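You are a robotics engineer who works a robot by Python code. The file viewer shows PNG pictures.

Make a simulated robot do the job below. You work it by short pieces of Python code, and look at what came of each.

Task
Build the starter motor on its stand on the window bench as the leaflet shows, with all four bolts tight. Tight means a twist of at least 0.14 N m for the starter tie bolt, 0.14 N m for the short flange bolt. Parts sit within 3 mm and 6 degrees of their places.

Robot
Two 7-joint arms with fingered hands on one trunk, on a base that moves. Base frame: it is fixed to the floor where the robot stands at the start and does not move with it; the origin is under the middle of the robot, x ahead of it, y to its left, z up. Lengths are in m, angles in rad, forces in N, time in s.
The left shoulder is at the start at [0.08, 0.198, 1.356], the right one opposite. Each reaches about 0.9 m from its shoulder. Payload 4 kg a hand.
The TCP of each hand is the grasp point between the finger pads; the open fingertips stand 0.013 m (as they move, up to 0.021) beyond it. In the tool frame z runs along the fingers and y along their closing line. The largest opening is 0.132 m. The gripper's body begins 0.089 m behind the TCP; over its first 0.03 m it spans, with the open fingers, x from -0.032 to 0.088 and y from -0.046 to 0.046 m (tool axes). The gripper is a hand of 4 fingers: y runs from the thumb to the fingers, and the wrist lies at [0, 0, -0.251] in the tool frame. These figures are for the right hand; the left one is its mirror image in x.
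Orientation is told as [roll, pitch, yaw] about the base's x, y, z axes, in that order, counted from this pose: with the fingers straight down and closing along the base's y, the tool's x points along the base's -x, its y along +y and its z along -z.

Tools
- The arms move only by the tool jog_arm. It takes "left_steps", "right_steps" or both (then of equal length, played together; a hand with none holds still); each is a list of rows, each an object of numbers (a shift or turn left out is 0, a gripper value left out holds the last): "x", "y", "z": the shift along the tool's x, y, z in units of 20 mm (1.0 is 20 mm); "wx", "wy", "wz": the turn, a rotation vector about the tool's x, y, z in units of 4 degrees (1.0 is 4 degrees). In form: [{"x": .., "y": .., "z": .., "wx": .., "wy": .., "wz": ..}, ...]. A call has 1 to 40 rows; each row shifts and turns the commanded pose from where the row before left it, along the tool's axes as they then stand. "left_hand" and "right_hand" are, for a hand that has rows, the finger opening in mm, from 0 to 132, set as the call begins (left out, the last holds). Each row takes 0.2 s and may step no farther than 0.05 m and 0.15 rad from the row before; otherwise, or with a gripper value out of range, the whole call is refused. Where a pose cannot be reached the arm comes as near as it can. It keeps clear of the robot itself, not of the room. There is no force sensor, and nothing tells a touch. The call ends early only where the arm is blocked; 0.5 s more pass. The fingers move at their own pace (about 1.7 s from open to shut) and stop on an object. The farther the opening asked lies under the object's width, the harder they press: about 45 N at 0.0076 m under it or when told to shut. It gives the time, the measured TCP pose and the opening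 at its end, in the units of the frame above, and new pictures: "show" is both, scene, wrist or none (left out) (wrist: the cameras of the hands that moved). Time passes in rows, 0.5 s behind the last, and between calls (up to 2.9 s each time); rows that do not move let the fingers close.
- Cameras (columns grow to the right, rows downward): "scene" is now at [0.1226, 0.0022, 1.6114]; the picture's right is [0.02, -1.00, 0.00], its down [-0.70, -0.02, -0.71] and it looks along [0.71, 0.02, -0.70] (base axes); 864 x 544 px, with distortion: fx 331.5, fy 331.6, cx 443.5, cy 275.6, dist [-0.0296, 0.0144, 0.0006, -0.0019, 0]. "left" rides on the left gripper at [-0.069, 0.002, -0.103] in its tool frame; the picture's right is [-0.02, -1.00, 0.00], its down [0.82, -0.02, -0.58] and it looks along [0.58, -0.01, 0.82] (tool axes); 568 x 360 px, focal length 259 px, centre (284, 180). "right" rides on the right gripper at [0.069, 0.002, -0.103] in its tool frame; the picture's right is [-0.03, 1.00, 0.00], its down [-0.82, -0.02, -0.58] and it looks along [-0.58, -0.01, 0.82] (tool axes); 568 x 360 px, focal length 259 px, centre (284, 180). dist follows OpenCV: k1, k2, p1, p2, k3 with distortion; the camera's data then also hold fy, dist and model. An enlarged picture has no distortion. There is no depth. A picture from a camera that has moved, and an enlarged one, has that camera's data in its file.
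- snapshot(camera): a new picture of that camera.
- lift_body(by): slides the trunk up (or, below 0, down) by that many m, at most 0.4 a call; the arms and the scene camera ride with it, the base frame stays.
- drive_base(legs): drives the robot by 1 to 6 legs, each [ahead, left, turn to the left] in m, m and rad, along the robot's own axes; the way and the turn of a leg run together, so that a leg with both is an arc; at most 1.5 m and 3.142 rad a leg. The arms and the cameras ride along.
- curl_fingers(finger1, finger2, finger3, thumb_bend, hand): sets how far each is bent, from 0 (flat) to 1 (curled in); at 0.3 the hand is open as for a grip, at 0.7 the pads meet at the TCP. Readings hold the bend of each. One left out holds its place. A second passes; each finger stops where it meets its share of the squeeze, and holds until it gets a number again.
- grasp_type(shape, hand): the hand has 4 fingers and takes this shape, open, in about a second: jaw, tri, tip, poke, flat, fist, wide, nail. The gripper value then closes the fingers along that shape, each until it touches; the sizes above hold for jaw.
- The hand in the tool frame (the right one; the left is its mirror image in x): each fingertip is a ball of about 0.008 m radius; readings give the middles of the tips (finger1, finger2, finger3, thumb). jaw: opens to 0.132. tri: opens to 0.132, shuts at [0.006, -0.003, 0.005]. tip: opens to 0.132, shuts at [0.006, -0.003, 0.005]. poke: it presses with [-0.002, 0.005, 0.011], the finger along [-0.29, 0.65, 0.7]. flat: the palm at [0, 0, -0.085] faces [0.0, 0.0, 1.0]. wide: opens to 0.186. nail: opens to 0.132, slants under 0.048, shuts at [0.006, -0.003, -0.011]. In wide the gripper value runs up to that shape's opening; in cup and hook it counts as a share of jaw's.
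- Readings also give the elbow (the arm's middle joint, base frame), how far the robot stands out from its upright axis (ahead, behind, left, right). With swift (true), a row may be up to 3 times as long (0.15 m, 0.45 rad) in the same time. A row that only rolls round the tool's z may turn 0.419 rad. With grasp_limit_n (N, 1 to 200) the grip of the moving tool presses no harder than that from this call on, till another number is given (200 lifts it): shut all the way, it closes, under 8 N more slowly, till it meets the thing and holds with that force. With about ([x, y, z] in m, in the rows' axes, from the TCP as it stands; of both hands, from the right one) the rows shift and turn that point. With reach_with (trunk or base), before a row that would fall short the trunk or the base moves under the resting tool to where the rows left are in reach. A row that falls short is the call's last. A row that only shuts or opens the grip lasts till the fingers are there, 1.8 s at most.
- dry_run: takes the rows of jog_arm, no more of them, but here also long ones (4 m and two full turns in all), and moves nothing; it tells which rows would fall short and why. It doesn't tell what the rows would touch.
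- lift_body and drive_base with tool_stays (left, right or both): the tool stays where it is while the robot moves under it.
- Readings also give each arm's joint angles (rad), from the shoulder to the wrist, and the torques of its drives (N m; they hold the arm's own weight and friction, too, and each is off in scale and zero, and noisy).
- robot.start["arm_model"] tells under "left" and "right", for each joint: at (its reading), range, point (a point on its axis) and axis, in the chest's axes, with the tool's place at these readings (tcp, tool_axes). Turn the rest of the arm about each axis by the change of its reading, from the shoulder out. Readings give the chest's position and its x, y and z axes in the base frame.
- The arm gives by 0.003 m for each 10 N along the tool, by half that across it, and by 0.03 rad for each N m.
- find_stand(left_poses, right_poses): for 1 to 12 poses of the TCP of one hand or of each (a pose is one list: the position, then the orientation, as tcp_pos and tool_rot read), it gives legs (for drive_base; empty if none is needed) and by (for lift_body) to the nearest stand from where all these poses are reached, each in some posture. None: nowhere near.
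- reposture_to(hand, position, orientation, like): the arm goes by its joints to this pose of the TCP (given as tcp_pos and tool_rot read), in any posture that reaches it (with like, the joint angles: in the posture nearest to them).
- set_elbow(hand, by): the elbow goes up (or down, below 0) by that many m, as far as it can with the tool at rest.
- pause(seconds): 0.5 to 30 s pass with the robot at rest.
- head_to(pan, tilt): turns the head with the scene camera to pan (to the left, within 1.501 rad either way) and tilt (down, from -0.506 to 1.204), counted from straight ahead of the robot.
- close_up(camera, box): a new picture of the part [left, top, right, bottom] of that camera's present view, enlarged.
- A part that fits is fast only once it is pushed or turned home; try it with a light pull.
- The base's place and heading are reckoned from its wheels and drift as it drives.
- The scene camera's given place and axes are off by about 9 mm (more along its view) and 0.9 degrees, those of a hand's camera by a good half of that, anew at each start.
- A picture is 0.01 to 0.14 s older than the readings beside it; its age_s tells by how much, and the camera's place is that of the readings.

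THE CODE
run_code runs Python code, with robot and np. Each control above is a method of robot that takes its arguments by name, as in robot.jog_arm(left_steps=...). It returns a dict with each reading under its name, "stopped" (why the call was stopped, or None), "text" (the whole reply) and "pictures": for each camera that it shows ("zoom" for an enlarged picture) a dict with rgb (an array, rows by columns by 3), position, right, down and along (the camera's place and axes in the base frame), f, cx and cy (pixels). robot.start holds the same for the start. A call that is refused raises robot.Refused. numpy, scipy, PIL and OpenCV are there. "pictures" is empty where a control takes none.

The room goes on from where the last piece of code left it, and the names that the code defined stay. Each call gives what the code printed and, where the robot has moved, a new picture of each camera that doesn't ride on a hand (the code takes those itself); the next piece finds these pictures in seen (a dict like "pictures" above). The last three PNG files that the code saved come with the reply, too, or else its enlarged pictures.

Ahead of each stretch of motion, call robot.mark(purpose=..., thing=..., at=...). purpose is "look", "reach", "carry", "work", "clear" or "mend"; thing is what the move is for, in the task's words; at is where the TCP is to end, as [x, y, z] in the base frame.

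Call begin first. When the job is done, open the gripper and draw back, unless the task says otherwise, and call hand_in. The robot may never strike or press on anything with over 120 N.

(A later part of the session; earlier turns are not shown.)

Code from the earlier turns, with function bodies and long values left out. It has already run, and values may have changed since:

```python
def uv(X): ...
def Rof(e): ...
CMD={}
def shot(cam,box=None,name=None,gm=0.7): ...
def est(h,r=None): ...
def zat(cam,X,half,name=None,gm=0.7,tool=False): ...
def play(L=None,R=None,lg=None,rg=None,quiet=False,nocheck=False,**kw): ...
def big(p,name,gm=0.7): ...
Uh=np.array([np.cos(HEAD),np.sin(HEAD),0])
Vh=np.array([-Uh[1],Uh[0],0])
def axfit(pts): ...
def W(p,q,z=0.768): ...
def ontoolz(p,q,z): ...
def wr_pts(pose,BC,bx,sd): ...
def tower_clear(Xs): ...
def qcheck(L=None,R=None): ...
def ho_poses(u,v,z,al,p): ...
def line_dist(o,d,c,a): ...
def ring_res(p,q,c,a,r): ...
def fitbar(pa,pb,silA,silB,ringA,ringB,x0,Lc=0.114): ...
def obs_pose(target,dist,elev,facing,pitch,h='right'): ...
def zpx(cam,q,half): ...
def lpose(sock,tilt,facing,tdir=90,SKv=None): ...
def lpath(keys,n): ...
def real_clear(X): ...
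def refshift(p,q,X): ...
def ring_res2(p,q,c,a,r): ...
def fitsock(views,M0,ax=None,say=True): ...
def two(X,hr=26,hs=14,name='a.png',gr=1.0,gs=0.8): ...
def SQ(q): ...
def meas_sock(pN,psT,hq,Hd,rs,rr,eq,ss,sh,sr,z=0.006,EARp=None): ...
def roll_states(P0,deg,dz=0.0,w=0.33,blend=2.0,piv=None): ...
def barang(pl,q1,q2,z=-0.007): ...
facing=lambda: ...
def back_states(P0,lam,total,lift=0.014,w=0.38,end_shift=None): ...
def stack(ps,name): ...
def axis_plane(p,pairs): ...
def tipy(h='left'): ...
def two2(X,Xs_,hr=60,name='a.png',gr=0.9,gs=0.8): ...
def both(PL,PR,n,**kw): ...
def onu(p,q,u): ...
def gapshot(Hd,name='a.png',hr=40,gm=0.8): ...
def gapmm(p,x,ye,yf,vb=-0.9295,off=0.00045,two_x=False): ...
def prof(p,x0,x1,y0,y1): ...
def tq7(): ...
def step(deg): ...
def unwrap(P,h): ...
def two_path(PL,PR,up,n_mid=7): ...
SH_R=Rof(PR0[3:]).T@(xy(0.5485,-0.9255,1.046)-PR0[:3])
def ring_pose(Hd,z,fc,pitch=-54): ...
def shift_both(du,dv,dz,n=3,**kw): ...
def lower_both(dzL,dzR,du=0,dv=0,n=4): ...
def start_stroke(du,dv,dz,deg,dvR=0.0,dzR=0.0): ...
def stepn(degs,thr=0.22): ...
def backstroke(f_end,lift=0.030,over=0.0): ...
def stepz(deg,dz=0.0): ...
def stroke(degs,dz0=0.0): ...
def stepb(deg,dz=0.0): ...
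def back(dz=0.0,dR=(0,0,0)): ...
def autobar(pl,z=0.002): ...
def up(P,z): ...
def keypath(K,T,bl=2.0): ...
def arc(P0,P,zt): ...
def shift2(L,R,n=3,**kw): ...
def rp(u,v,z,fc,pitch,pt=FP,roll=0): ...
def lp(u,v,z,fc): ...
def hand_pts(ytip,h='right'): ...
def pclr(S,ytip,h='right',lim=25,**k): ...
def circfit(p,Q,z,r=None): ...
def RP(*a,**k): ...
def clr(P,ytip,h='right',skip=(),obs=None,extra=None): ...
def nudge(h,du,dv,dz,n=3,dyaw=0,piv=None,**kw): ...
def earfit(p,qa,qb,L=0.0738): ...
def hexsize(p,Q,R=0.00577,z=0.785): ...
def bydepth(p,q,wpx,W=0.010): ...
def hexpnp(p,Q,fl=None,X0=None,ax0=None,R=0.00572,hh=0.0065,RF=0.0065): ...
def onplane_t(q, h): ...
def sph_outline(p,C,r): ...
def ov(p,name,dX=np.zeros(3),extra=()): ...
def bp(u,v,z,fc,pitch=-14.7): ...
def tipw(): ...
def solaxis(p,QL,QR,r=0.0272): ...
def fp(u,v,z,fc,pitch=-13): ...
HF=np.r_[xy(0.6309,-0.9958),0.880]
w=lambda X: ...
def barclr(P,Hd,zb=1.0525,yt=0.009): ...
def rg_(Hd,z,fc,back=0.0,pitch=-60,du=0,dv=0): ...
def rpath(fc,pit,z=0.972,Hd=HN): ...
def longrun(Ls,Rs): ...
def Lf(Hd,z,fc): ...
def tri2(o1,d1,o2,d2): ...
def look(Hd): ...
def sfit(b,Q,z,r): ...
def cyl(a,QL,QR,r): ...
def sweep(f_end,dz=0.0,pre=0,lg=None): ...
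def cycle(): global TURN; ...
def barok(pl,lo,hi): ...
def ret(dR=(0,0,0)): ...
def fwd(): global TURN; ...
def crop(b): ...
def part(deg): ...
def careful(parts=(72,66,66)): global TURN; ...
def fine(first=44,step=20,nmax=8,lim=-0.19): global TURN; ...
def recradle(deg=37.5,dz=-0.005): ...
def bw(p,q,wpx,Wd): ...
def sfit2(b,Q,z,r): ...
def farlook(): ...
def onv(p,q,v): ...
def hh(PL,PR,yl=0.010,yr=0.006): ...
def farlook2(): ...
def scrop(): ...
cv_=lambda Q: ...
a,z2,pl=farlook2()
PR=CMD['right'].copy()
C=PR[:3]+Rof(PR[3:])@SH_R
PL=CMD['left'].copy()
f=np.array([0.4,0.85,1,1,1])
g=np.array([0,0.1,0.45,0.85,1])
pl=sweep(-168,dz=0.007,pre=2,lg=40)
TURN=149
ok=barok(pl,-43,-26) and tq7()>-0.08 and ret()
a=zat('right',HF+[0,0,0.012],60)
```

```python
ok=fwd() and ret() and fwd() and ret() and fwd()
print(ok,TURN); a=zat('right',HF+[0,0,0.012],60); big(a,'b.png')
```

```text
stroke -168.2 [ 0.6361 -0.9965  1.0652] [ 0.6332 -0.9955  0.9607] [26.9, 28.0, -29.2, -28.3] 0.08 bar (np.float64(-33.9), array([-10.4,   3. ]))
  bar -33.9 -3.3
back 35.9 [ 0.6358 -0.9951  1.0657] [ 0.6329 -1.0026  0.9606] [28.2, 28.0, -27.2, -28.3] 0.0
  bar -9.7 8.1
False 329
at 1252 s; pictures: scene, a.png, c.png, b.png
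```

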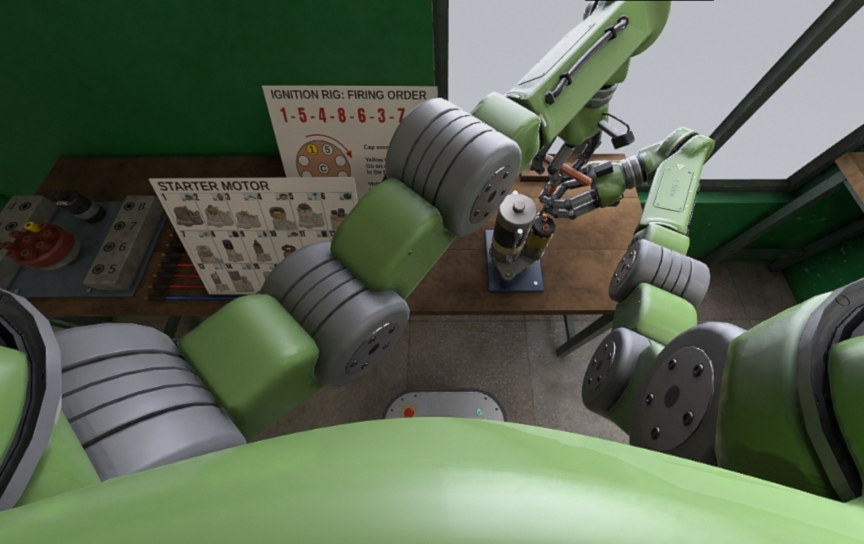

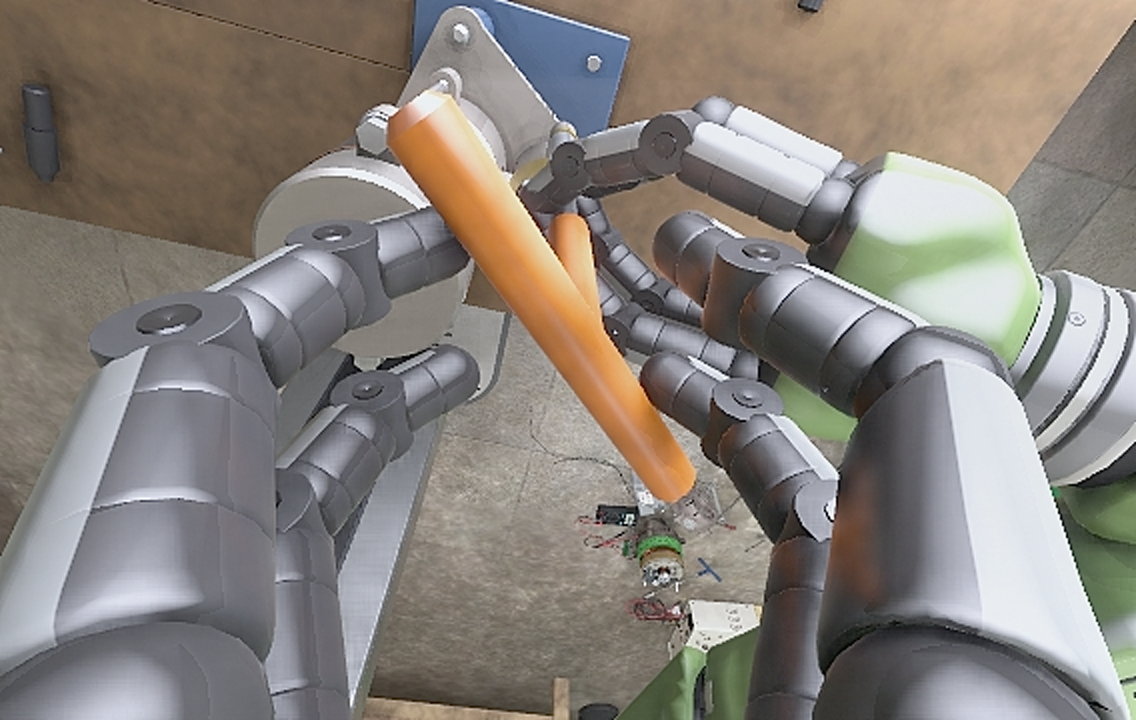

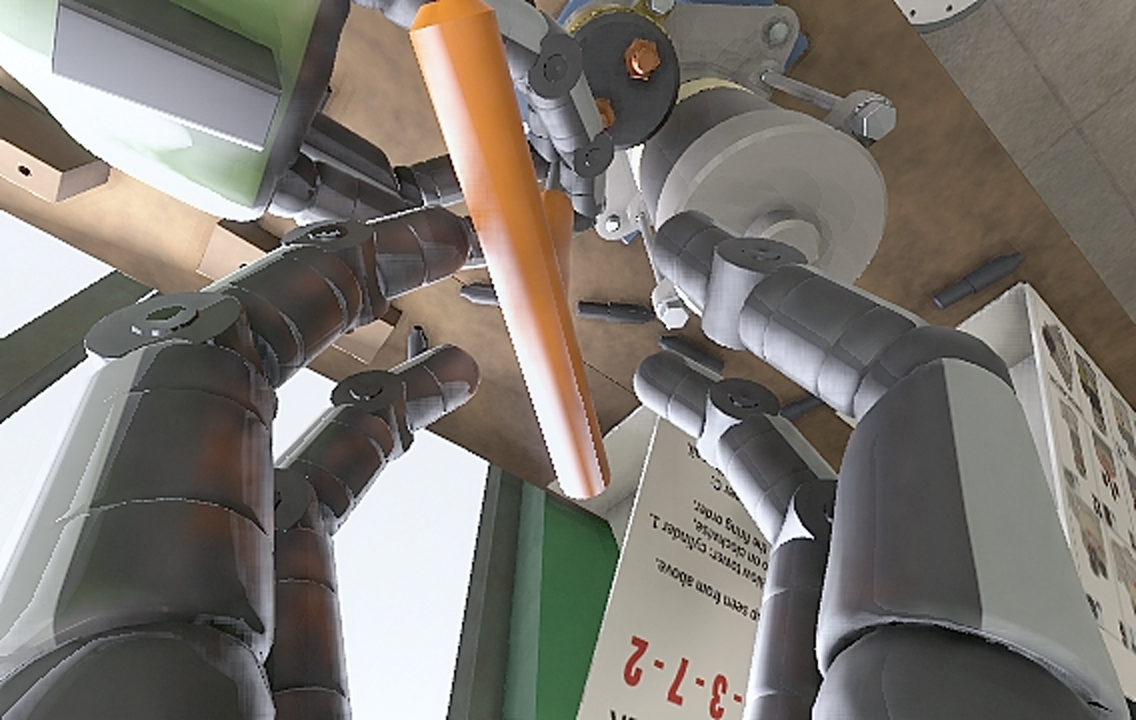

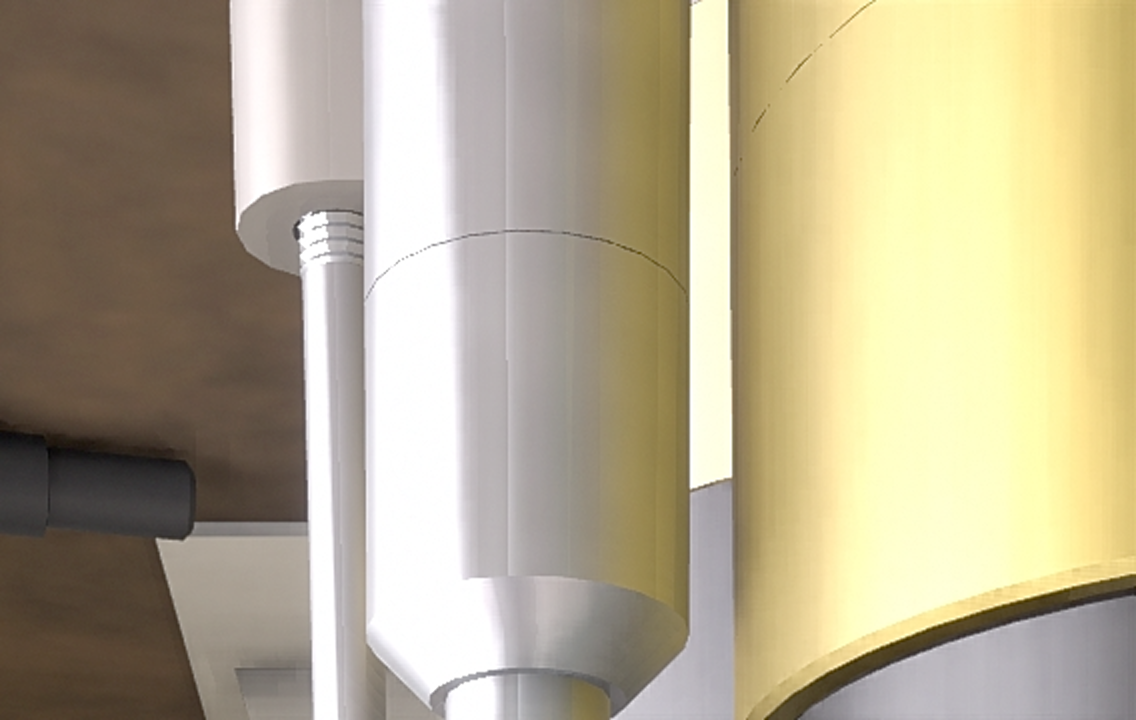

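```python
ok=fwd() and ret((0.3,1.5,0)) and fwd() and ret() and fwd() and ret() and fwd()
print(ok,TURN); a=zat('right',HF+[0,0,0.012],60); big(a,'b.png')
```

```text
stroke -167.9 [ 0.6362 -0.9958  1.065 ] [ 0.6325 -0.9958  0.9606] [27.1, 28.0, -29.5, -28.3] 0.07 bar (np.float64(-32.0), array([-3.4, -1.1]))
  bar -32.0 -2.7
back 36.0 [ 0.636  -0.9959  1.0629] [ 0.6334 -1.0007  0.9606] [28.5, 28.0, -27.9, -28.3] -0.02
  bar -4.0 7.3
stroke -168.2 [ 0.636  -0.997   1.0624] [ 0.6335 -0.9938  0.9618] [28.5, 28.0, -27.9, -28.3] 0.05 bar (np.float64(-35.5), array([-7.2,  3.5]))
  bar -35.5 -1.3
back 35.9 [ 0.6357 -0.9961  1.0627] [ 0.6331 -1.0002  0.9607] [27.7, 28.0, -27.9, -28.3] -0.03
  bar -9.6 8.7
False 689
at 1264 s; pictures: scene, a.png, c.png, b.png
```

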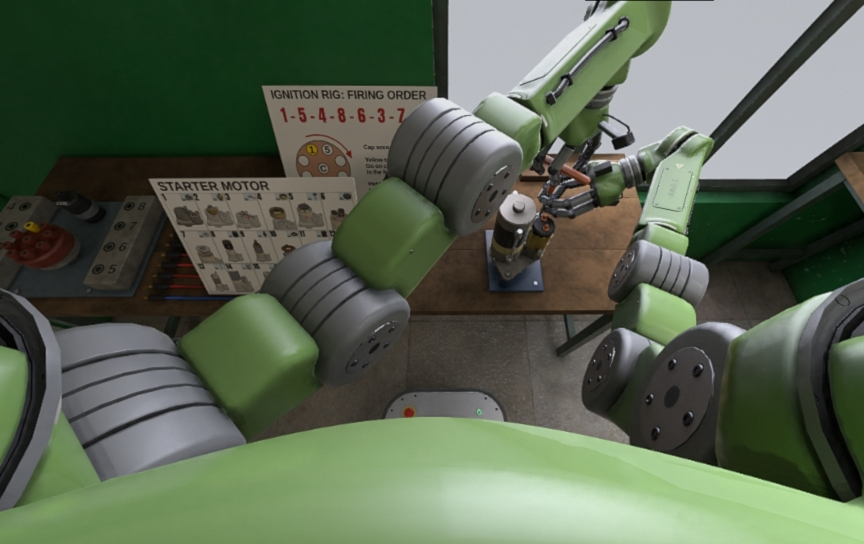

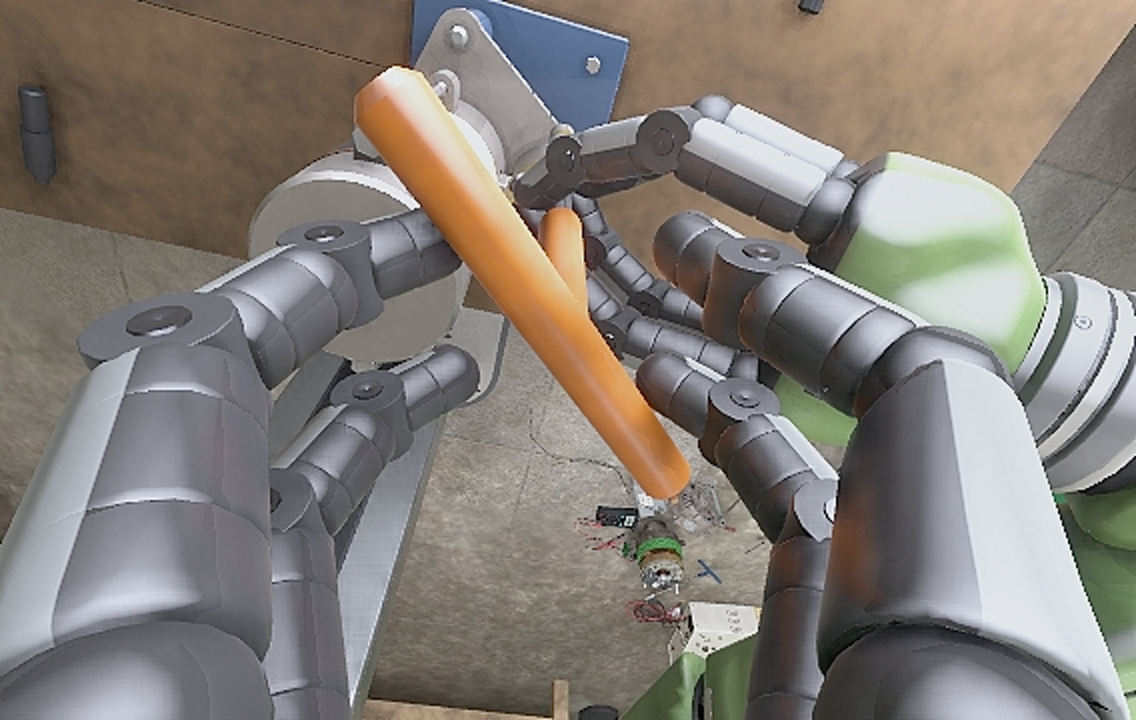

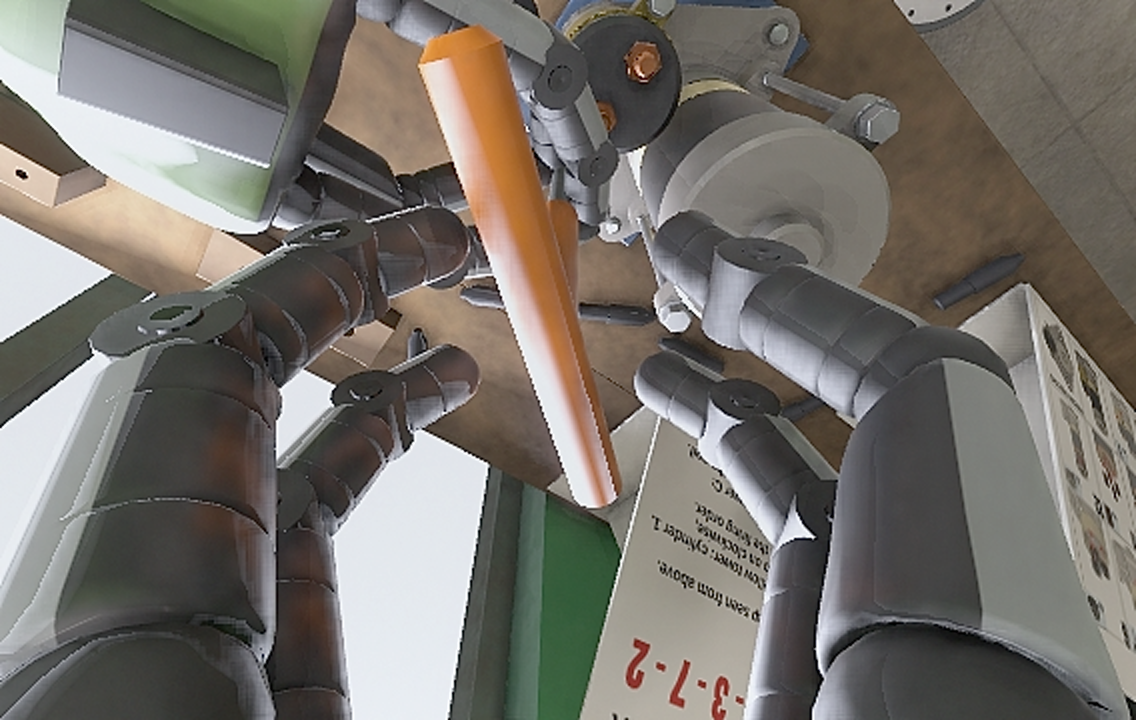

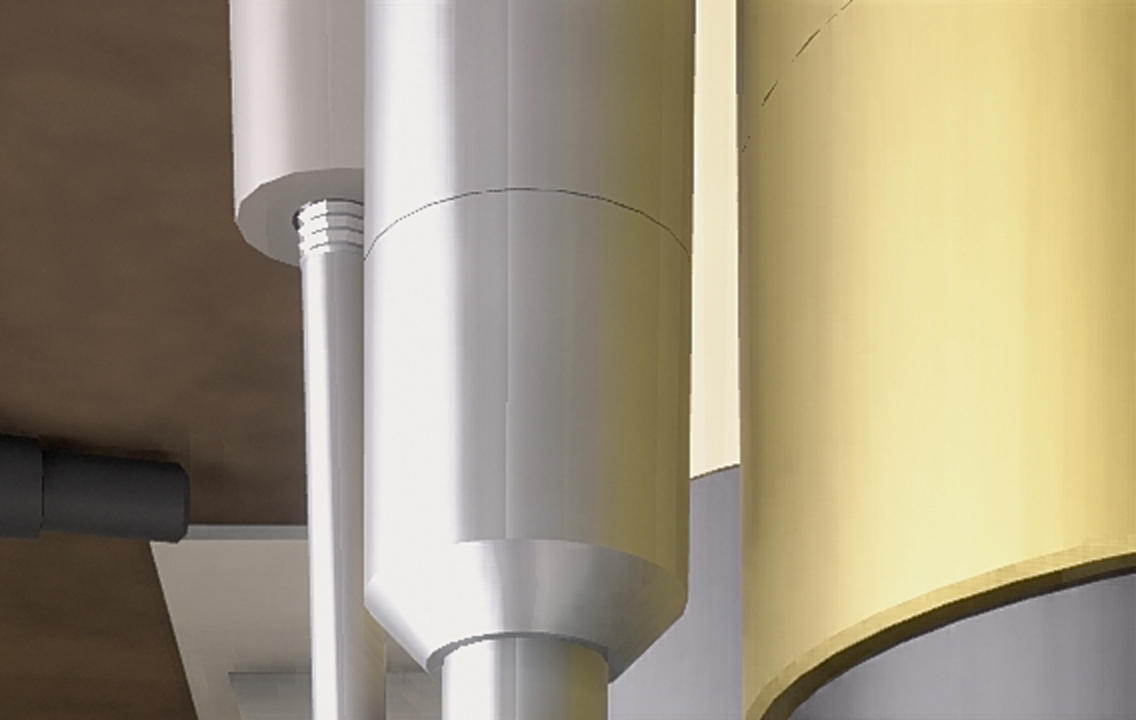

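```python
def barok(pl,lo,hi):
    ang,cen=autobar(pl); t=np.radians(ang); lat=-cen[0]*np.sin(t)+cen[1]*np.cos(t); print('  bar',ang,round(lat,1))
    return lo<ang<hi and abs(lat)<11.5 and max(abs(np.array(tipy())))<31
ok=fwd() and ret() and fwd() and ret() and fwd()
print(ok,TURN); a=zat('right',HF+[0,0,0.012],60); big(a,'b.png')
```

```text
stroke -168.0 [ 0.6361 -0.9967  1.064 ] [ 0.6331 -0.9939  0.9611] [26.5, 28.0, -28.9, -28.3] 0.04 bar (np.float64(-32.3), array([-3.9,  0.2]))
  bar -32.3 -1.9
back 36.1 [ 0.6376 -0.9974  1.0633] [ 0.6338 -1.002   0.9616] [27.5, 28.0, -27.6, -28.3] 0.04
  bar -7.8 8.3
stroke -168.0 [ 0.6364 -0.9964  1.0631] [ 0.6334 -0.9942  0.961 ] [27.2, 28.0, -29.4, -28.3] 0.05 bar (np.float64(-32.9), array([-4.5,  0.5]))
  bar -32.9 -2.0
back 35.9 [ 0.636  -0.9962  1.0643] [ 0.6338 -1.0009  0.9608] [27.5, 28.0, -28.8, -28.3] 0.0
  bar -6.8 7.4
stroke -168.0 [ 0.6369 -0.9966  1.0636] [ 0.6332 -0.9942  0.9611] [27.5, 28.0, -28.9, -28.3] 0.02 bar (np.float64(-34.9), array([-9.3,  2.5]))
  bar -34.9 -3.3
True 1229
at 1279 s; pictures: scene, c.png, a.png, b.png
```

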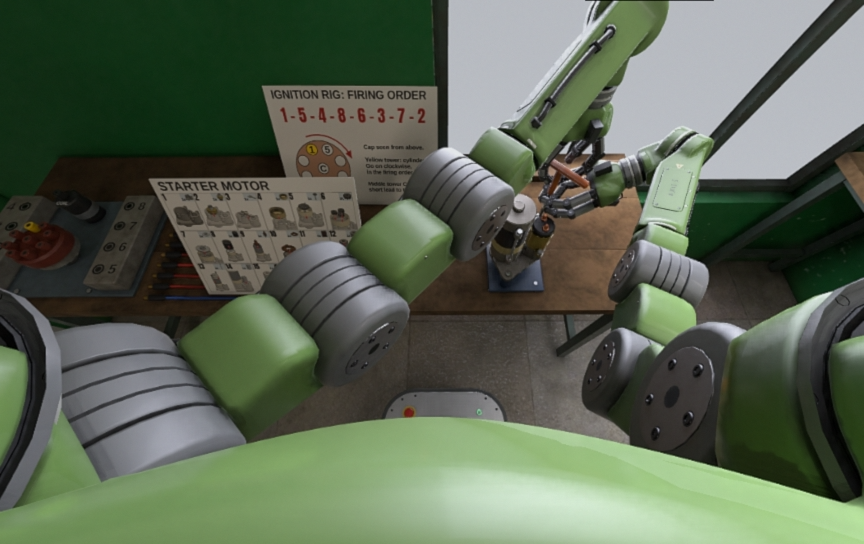

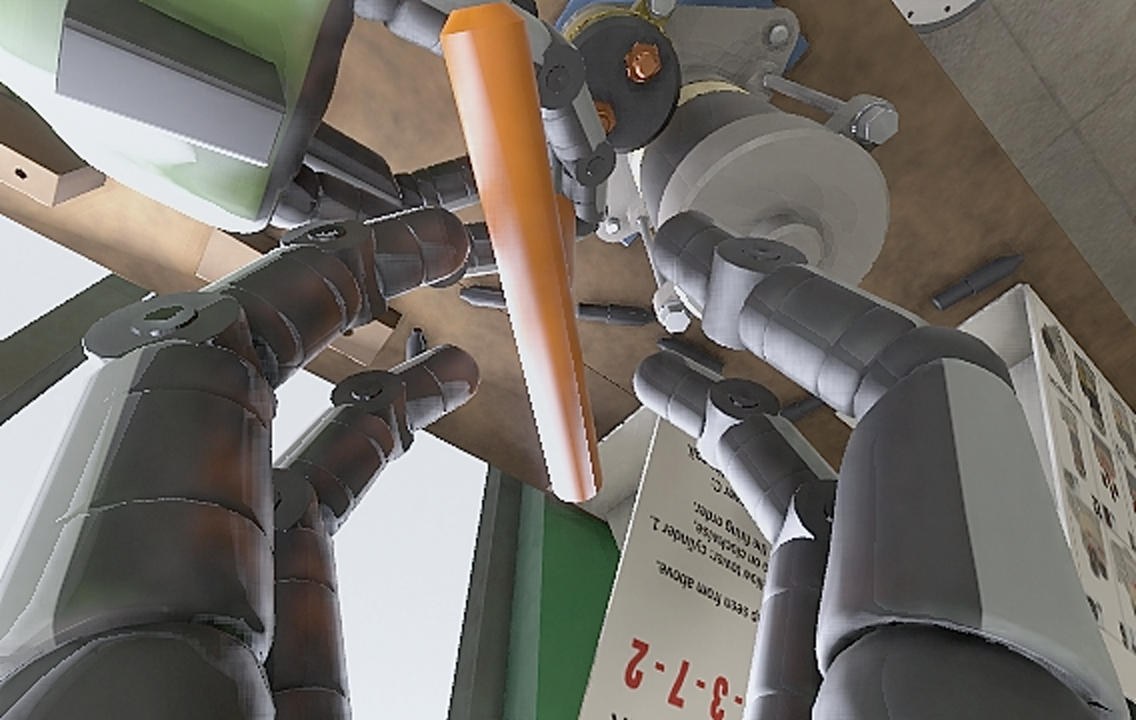

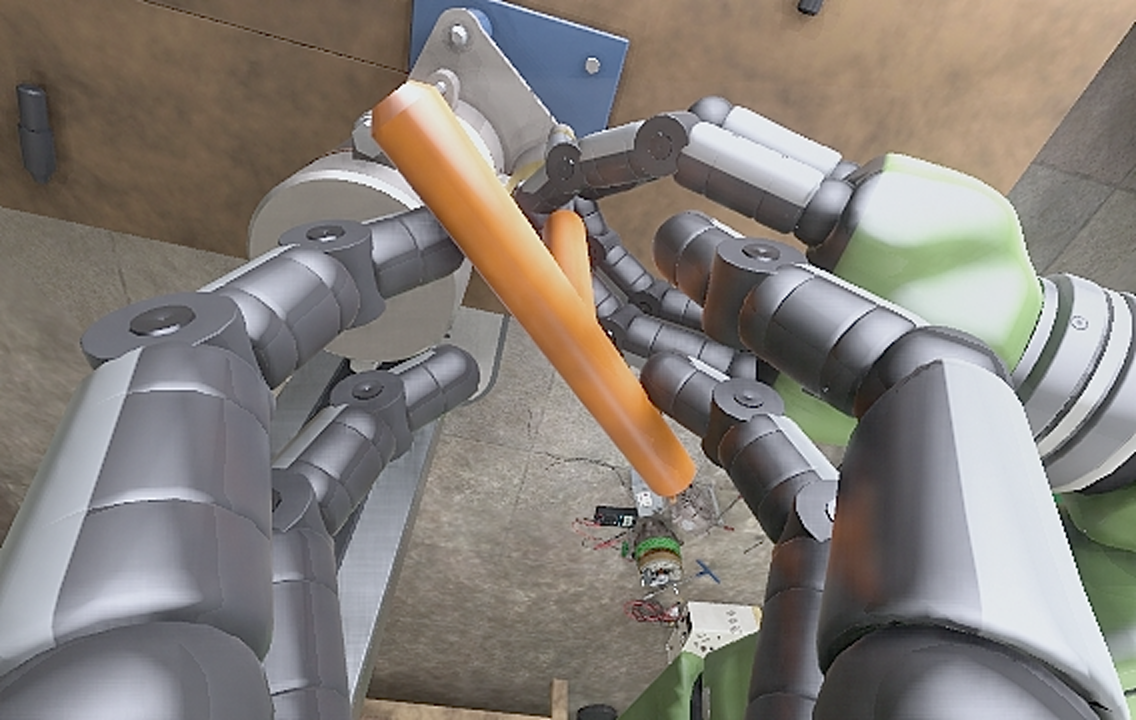

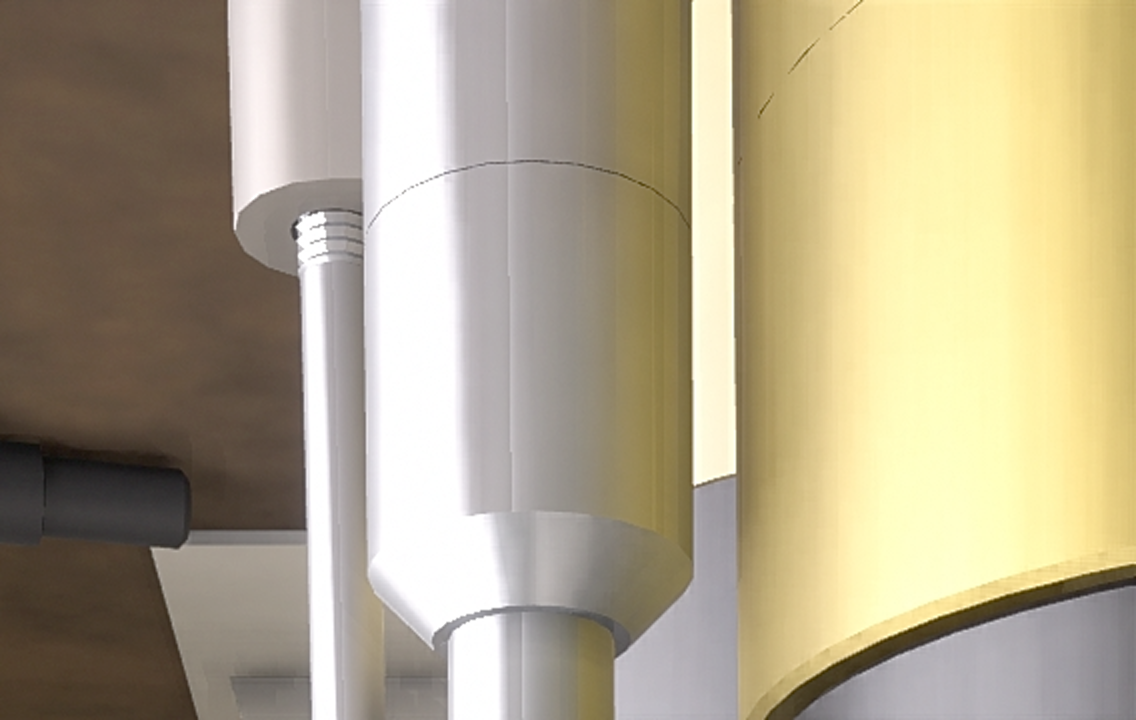

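```python
LOG=[]
if ret(): hit=fine(72,44,7); print(hit)
a=zat('right',HF+[0,0,0.012],60); big(a,'b.png')
```

```text
back 36.1 [ 0.6358 -0.997   1.061 ] [ 0.6338 -1.001   0.961 ] [27.5, 28.0, -28.1, -28.3] 0.01
  bar -8.8 11.9
at 1282 s; pictures: scene, c.png, b.png
```

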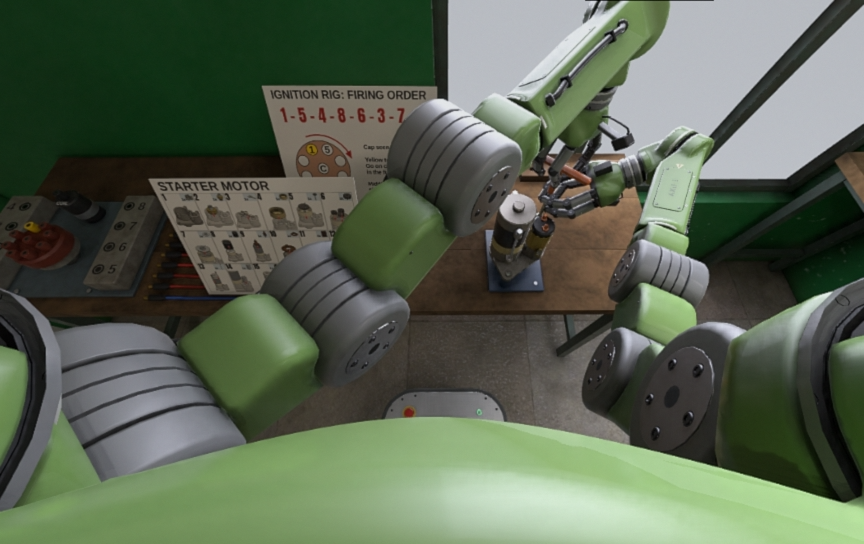

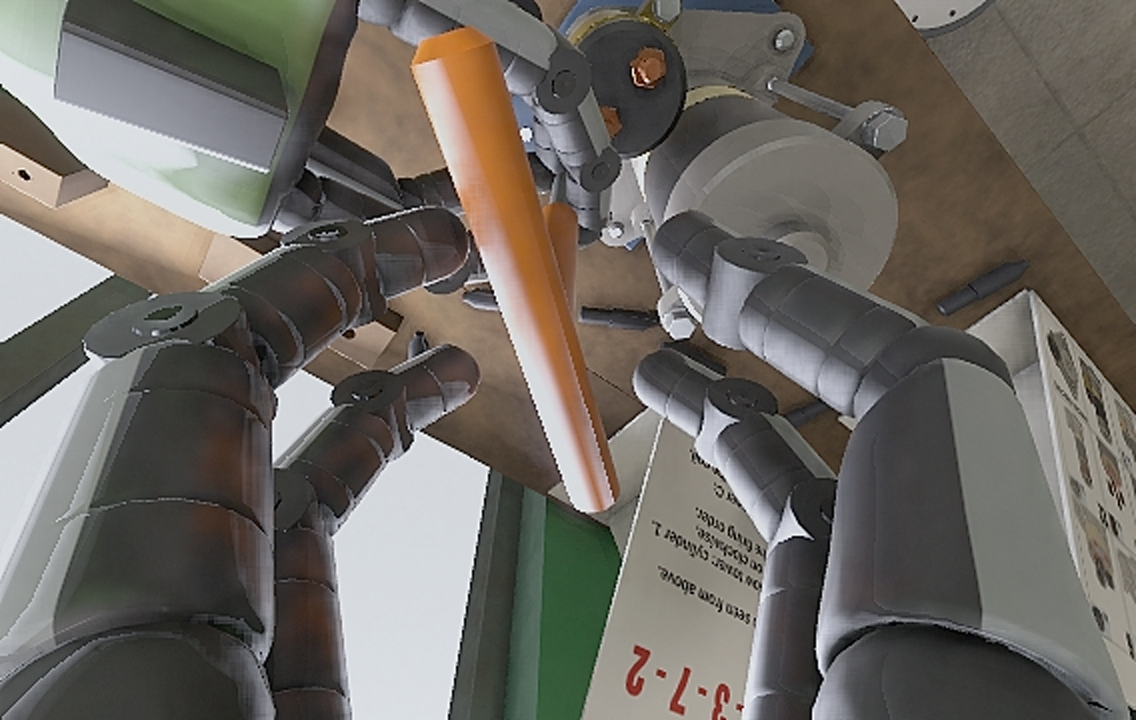

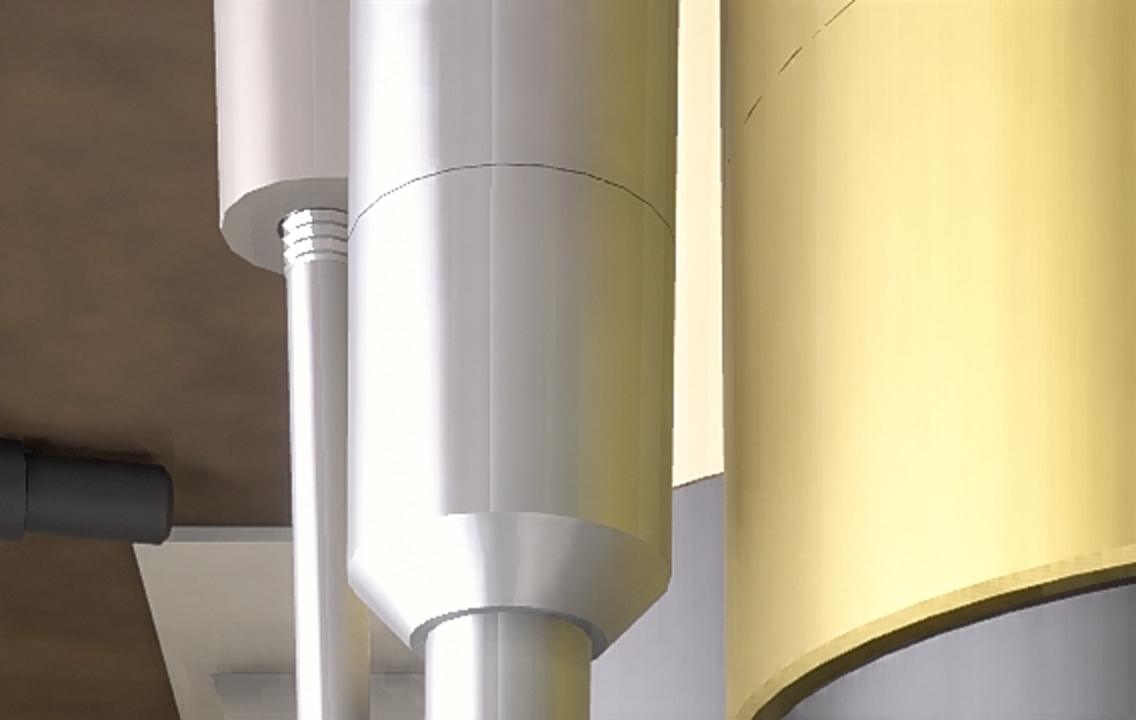

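```python
hit=fine(72,44,7); print(hit)
a=zat('right',HF+[0,0,0.012],60); big(a,'b.png')
```

```text
(-36.1, -0.02, -9, [29.4, 28.0, -26.9, -28.3], 1.0611)
(-80.3, -0.02, -12, [26.7, 28.0, -26.9, -28.3], 1.0603)
(-124.0, 0.07, -7, [26.7, 28.0, -28.8, -28.3], 1.0608)
(-168.0, 0.03, -7, [28.5, 28.0, -29.4, -28.3], 1.0606)
TURN 1409
  bar -37.7 -2.5
False
at 1286 s; pictures: scene, a.png, b.png
```

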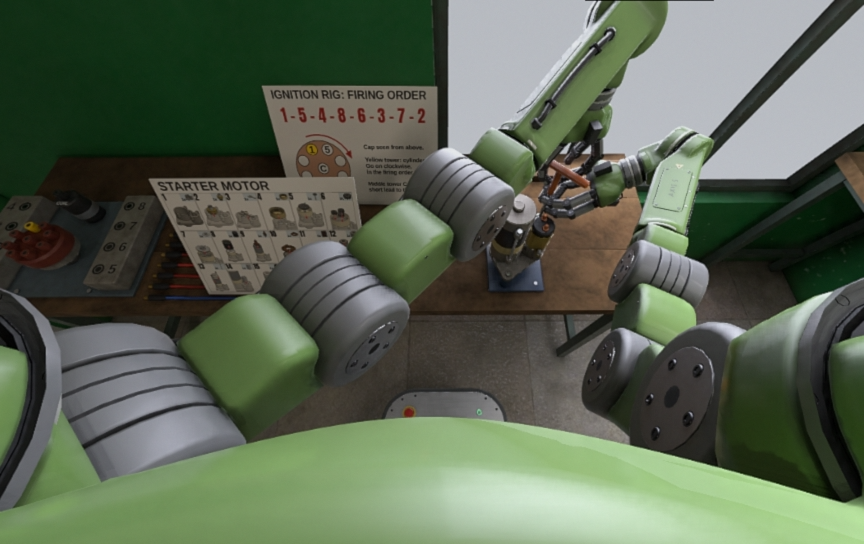

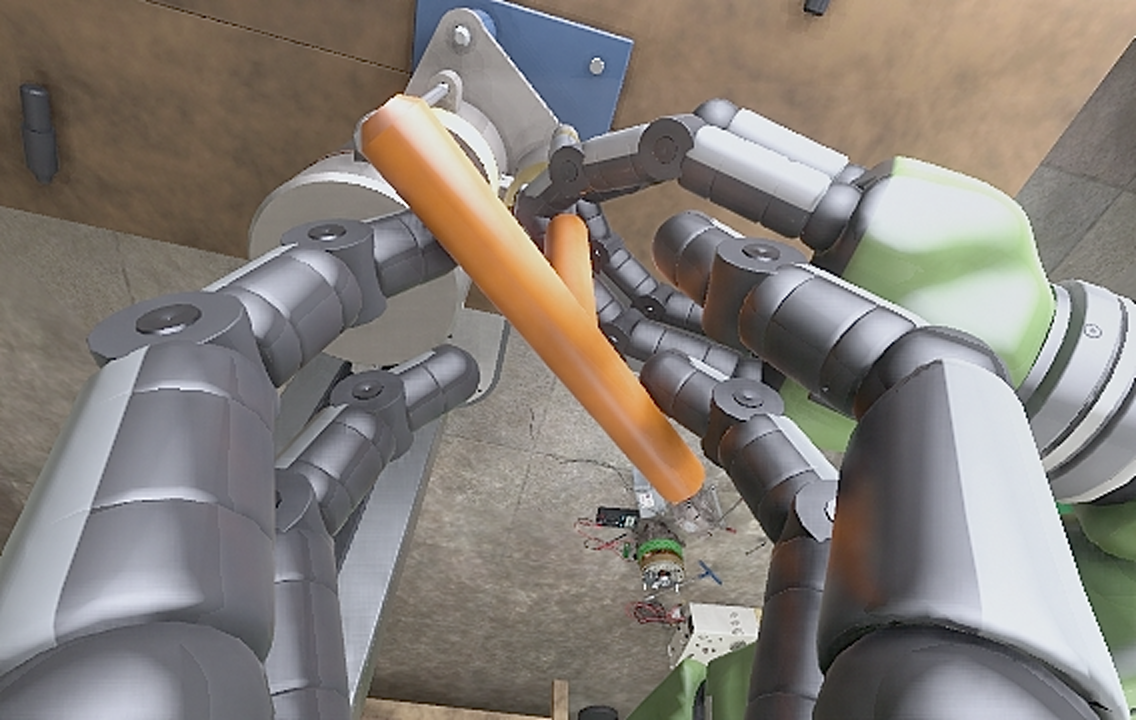

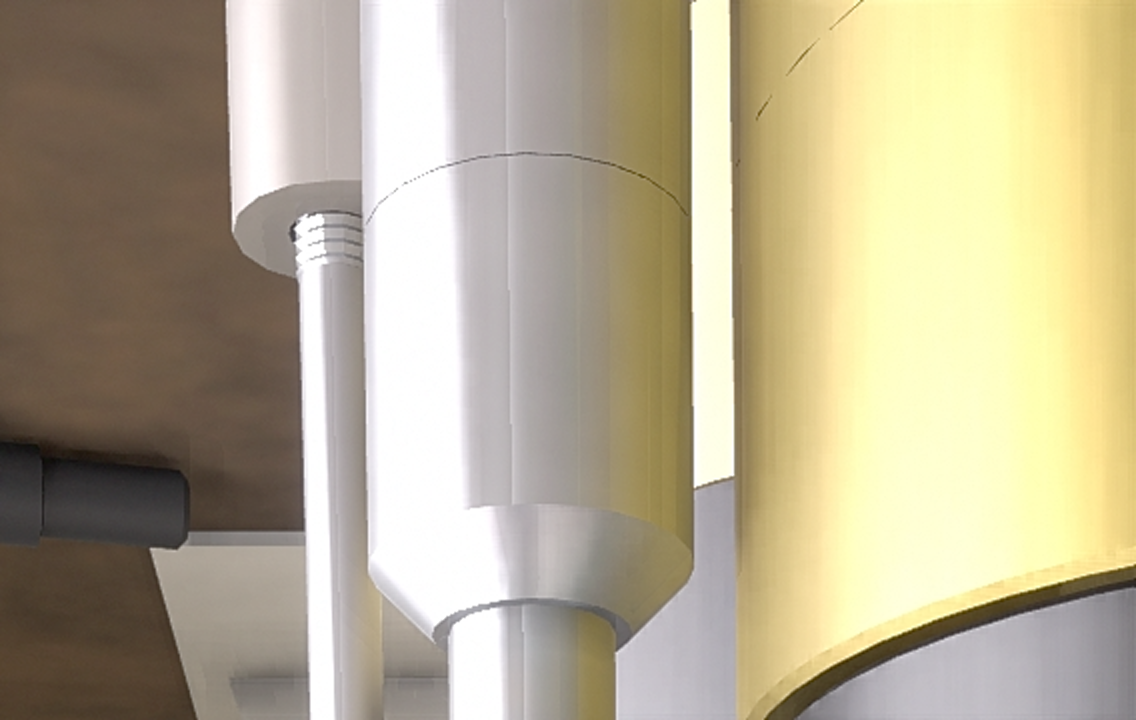

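```python
def barok(pl,lo,hi):
    ang,cen=autobar(pl); t=np.radians(ang); lat=-cen[0]*np.sin(t)+cen[1]*np.cos(t); print('  bar',ang,round(lat,1))
    return lo<ang<hi and abs(lat)<13.5 and max(abs(np.array(tipy())))<31
LOG=[]
if ret(): hit=fine(56,32,9); print(hit)
a=zat('right',HF+[0,0,0.012],60); big(a,'b.png')
```

```text
back 36.0 [ 0.6357 -0.9963  1.0622] [ 0.6341 -1.0006  0.9614] [28.3, 28.0, -28.2, -28.3] -0.01
  bar -13.4 8.3
(-20.0, -0.02, -7, [30.0, 28.0, -28.4, -28.3], 1.0631)
(-51.7, -0.11, -3, [28.8, 28.0, -29.2, -28.3], 1.0611)
(-66.6, -0.14, 0, [28.1, 28.0, -29.2, -28.3], 1.0618)
(-81.9, -0.18, -5, [28.0, 28.0, -29.8, -28.3], 1.0617)
(-96.7, -0.33, -2, [28.0, 28.0, -29.8, -28.3], 1.0613)
TURN 1518
  bar -36.0 5.2
True
at 1294 s; pictures: scene, c.png, a.png, b.png
```

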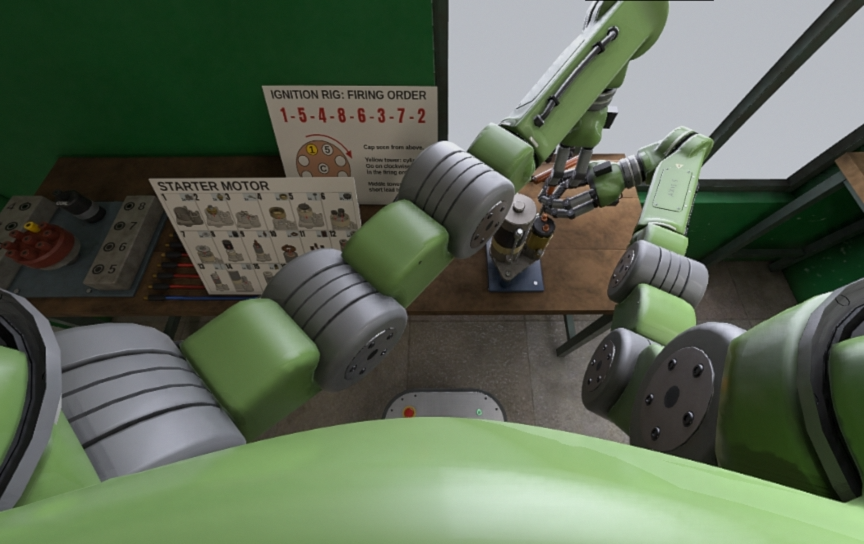

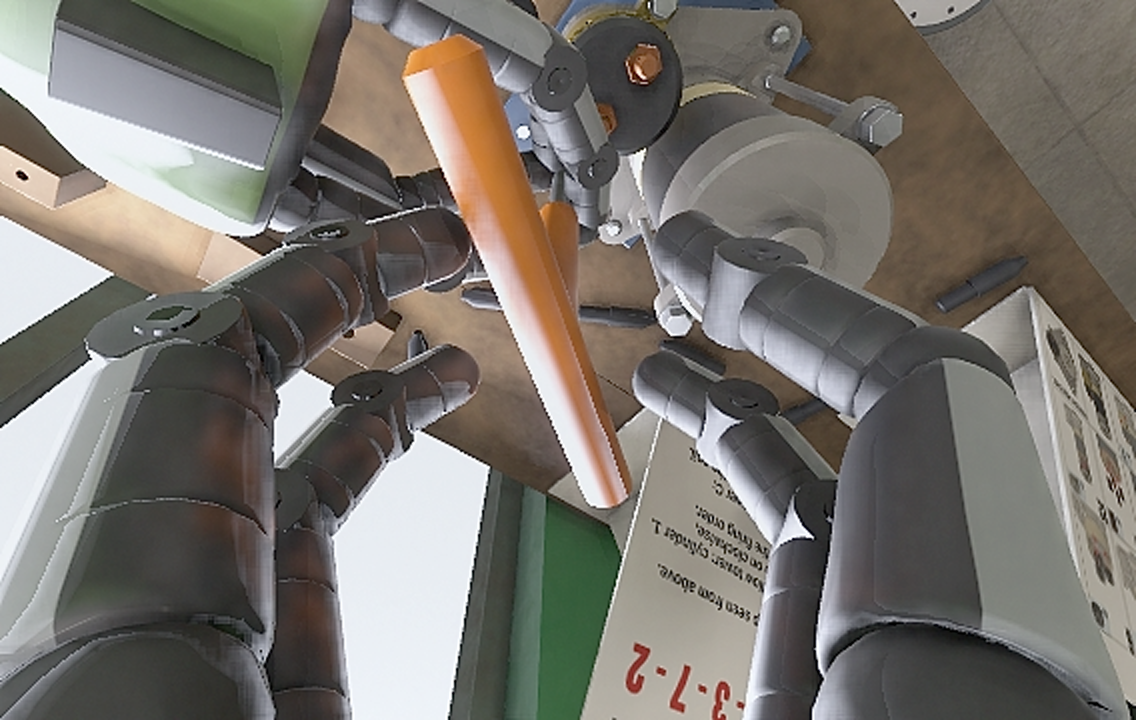

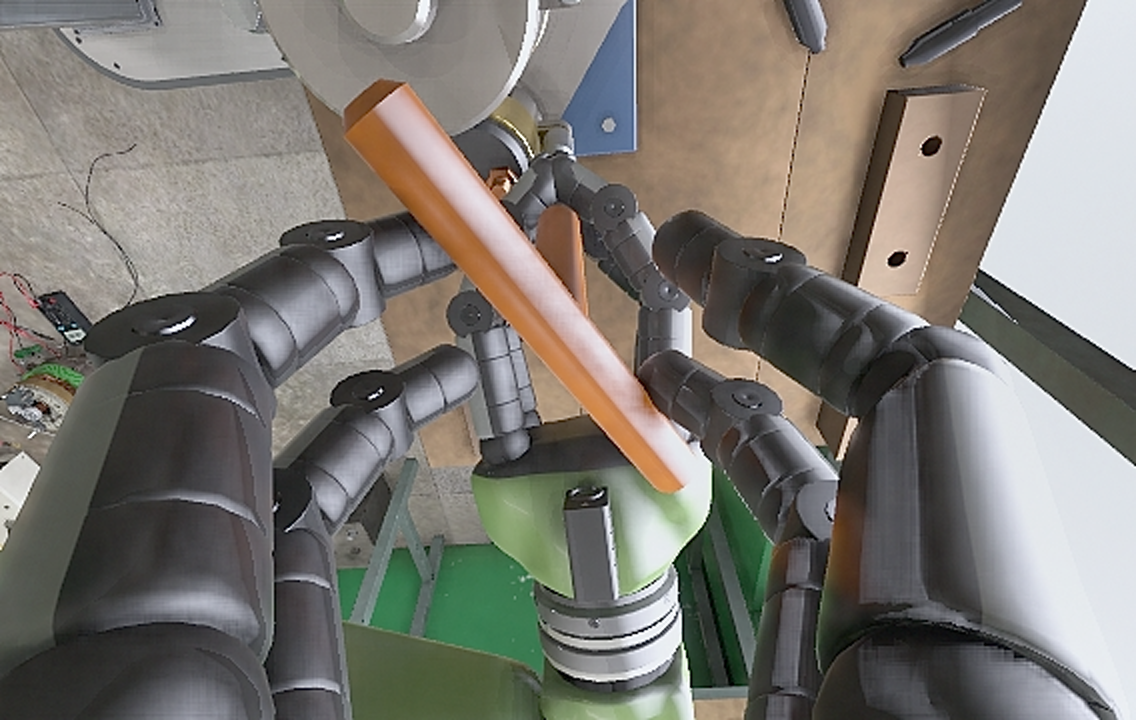

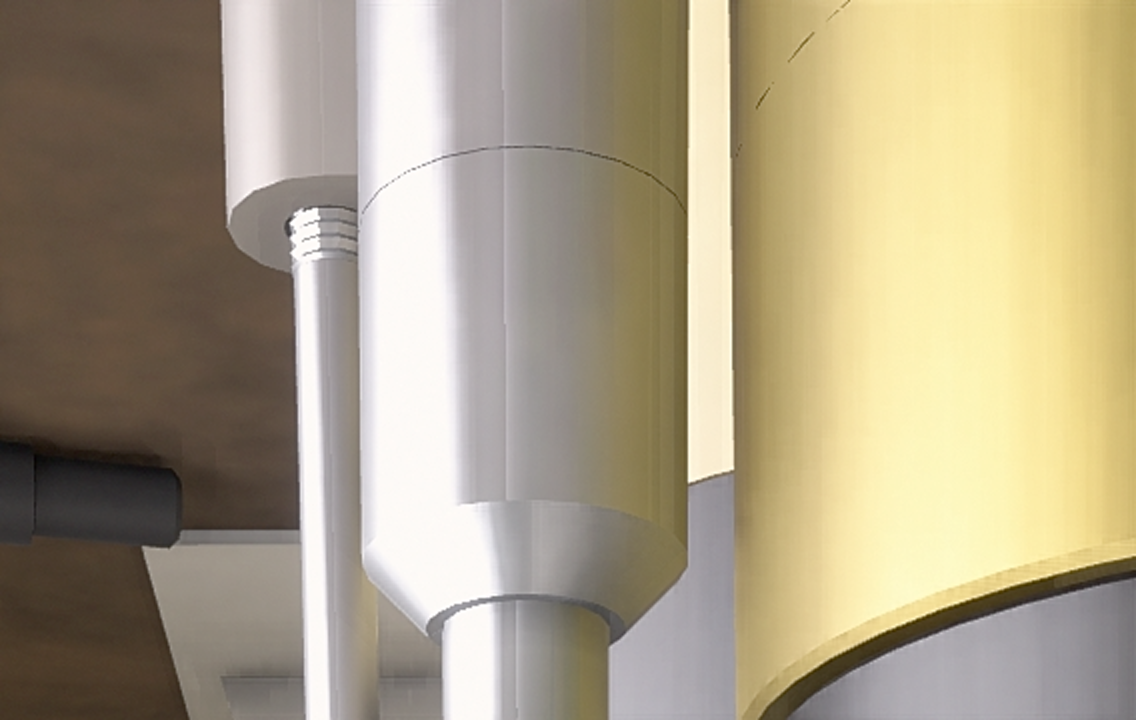

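```python
pl=shot('left'); barang(pl,(368,102),(676,474),z=-0.002); print(uv(CMD['left'][:3]),uv(est('left')[:3]))
robot.mark(purpose='reach',thing='socket wrench',at=[float(x) for x in CMD['left'][:3]-[0,0,0.006]])
pl=recradle(38,-0.006)
if abs(autobar(pl)[0])<9 and est('left')[2]<1.058:
    play(L=np.array([CMD['left']]*5),R=np.array([CMD['right']]),lg=3,quiet=True)
    pl=shot('left'); big(pl,'a.png'); print(tipy(),uv(est('left')[:3]))
```

```text
bar centre [-1.2  0.1 -2. ] len 111.9 angle about tool z -36.1
[ 0.6378 -0.9932  1.0633] [ 0.6356 -0.9965  1.0613]
[ 0.6362 -0.9969  1.0563] -58.96514506911788 (np.float64(-2.1), array([47.1,  4.5])) 0.03
[10.0, 10.1, -9.4, -8.6] [ 0.636  -0.9963  1.0552]
at 1297 s; pictures: scene, c.png, a.png
```

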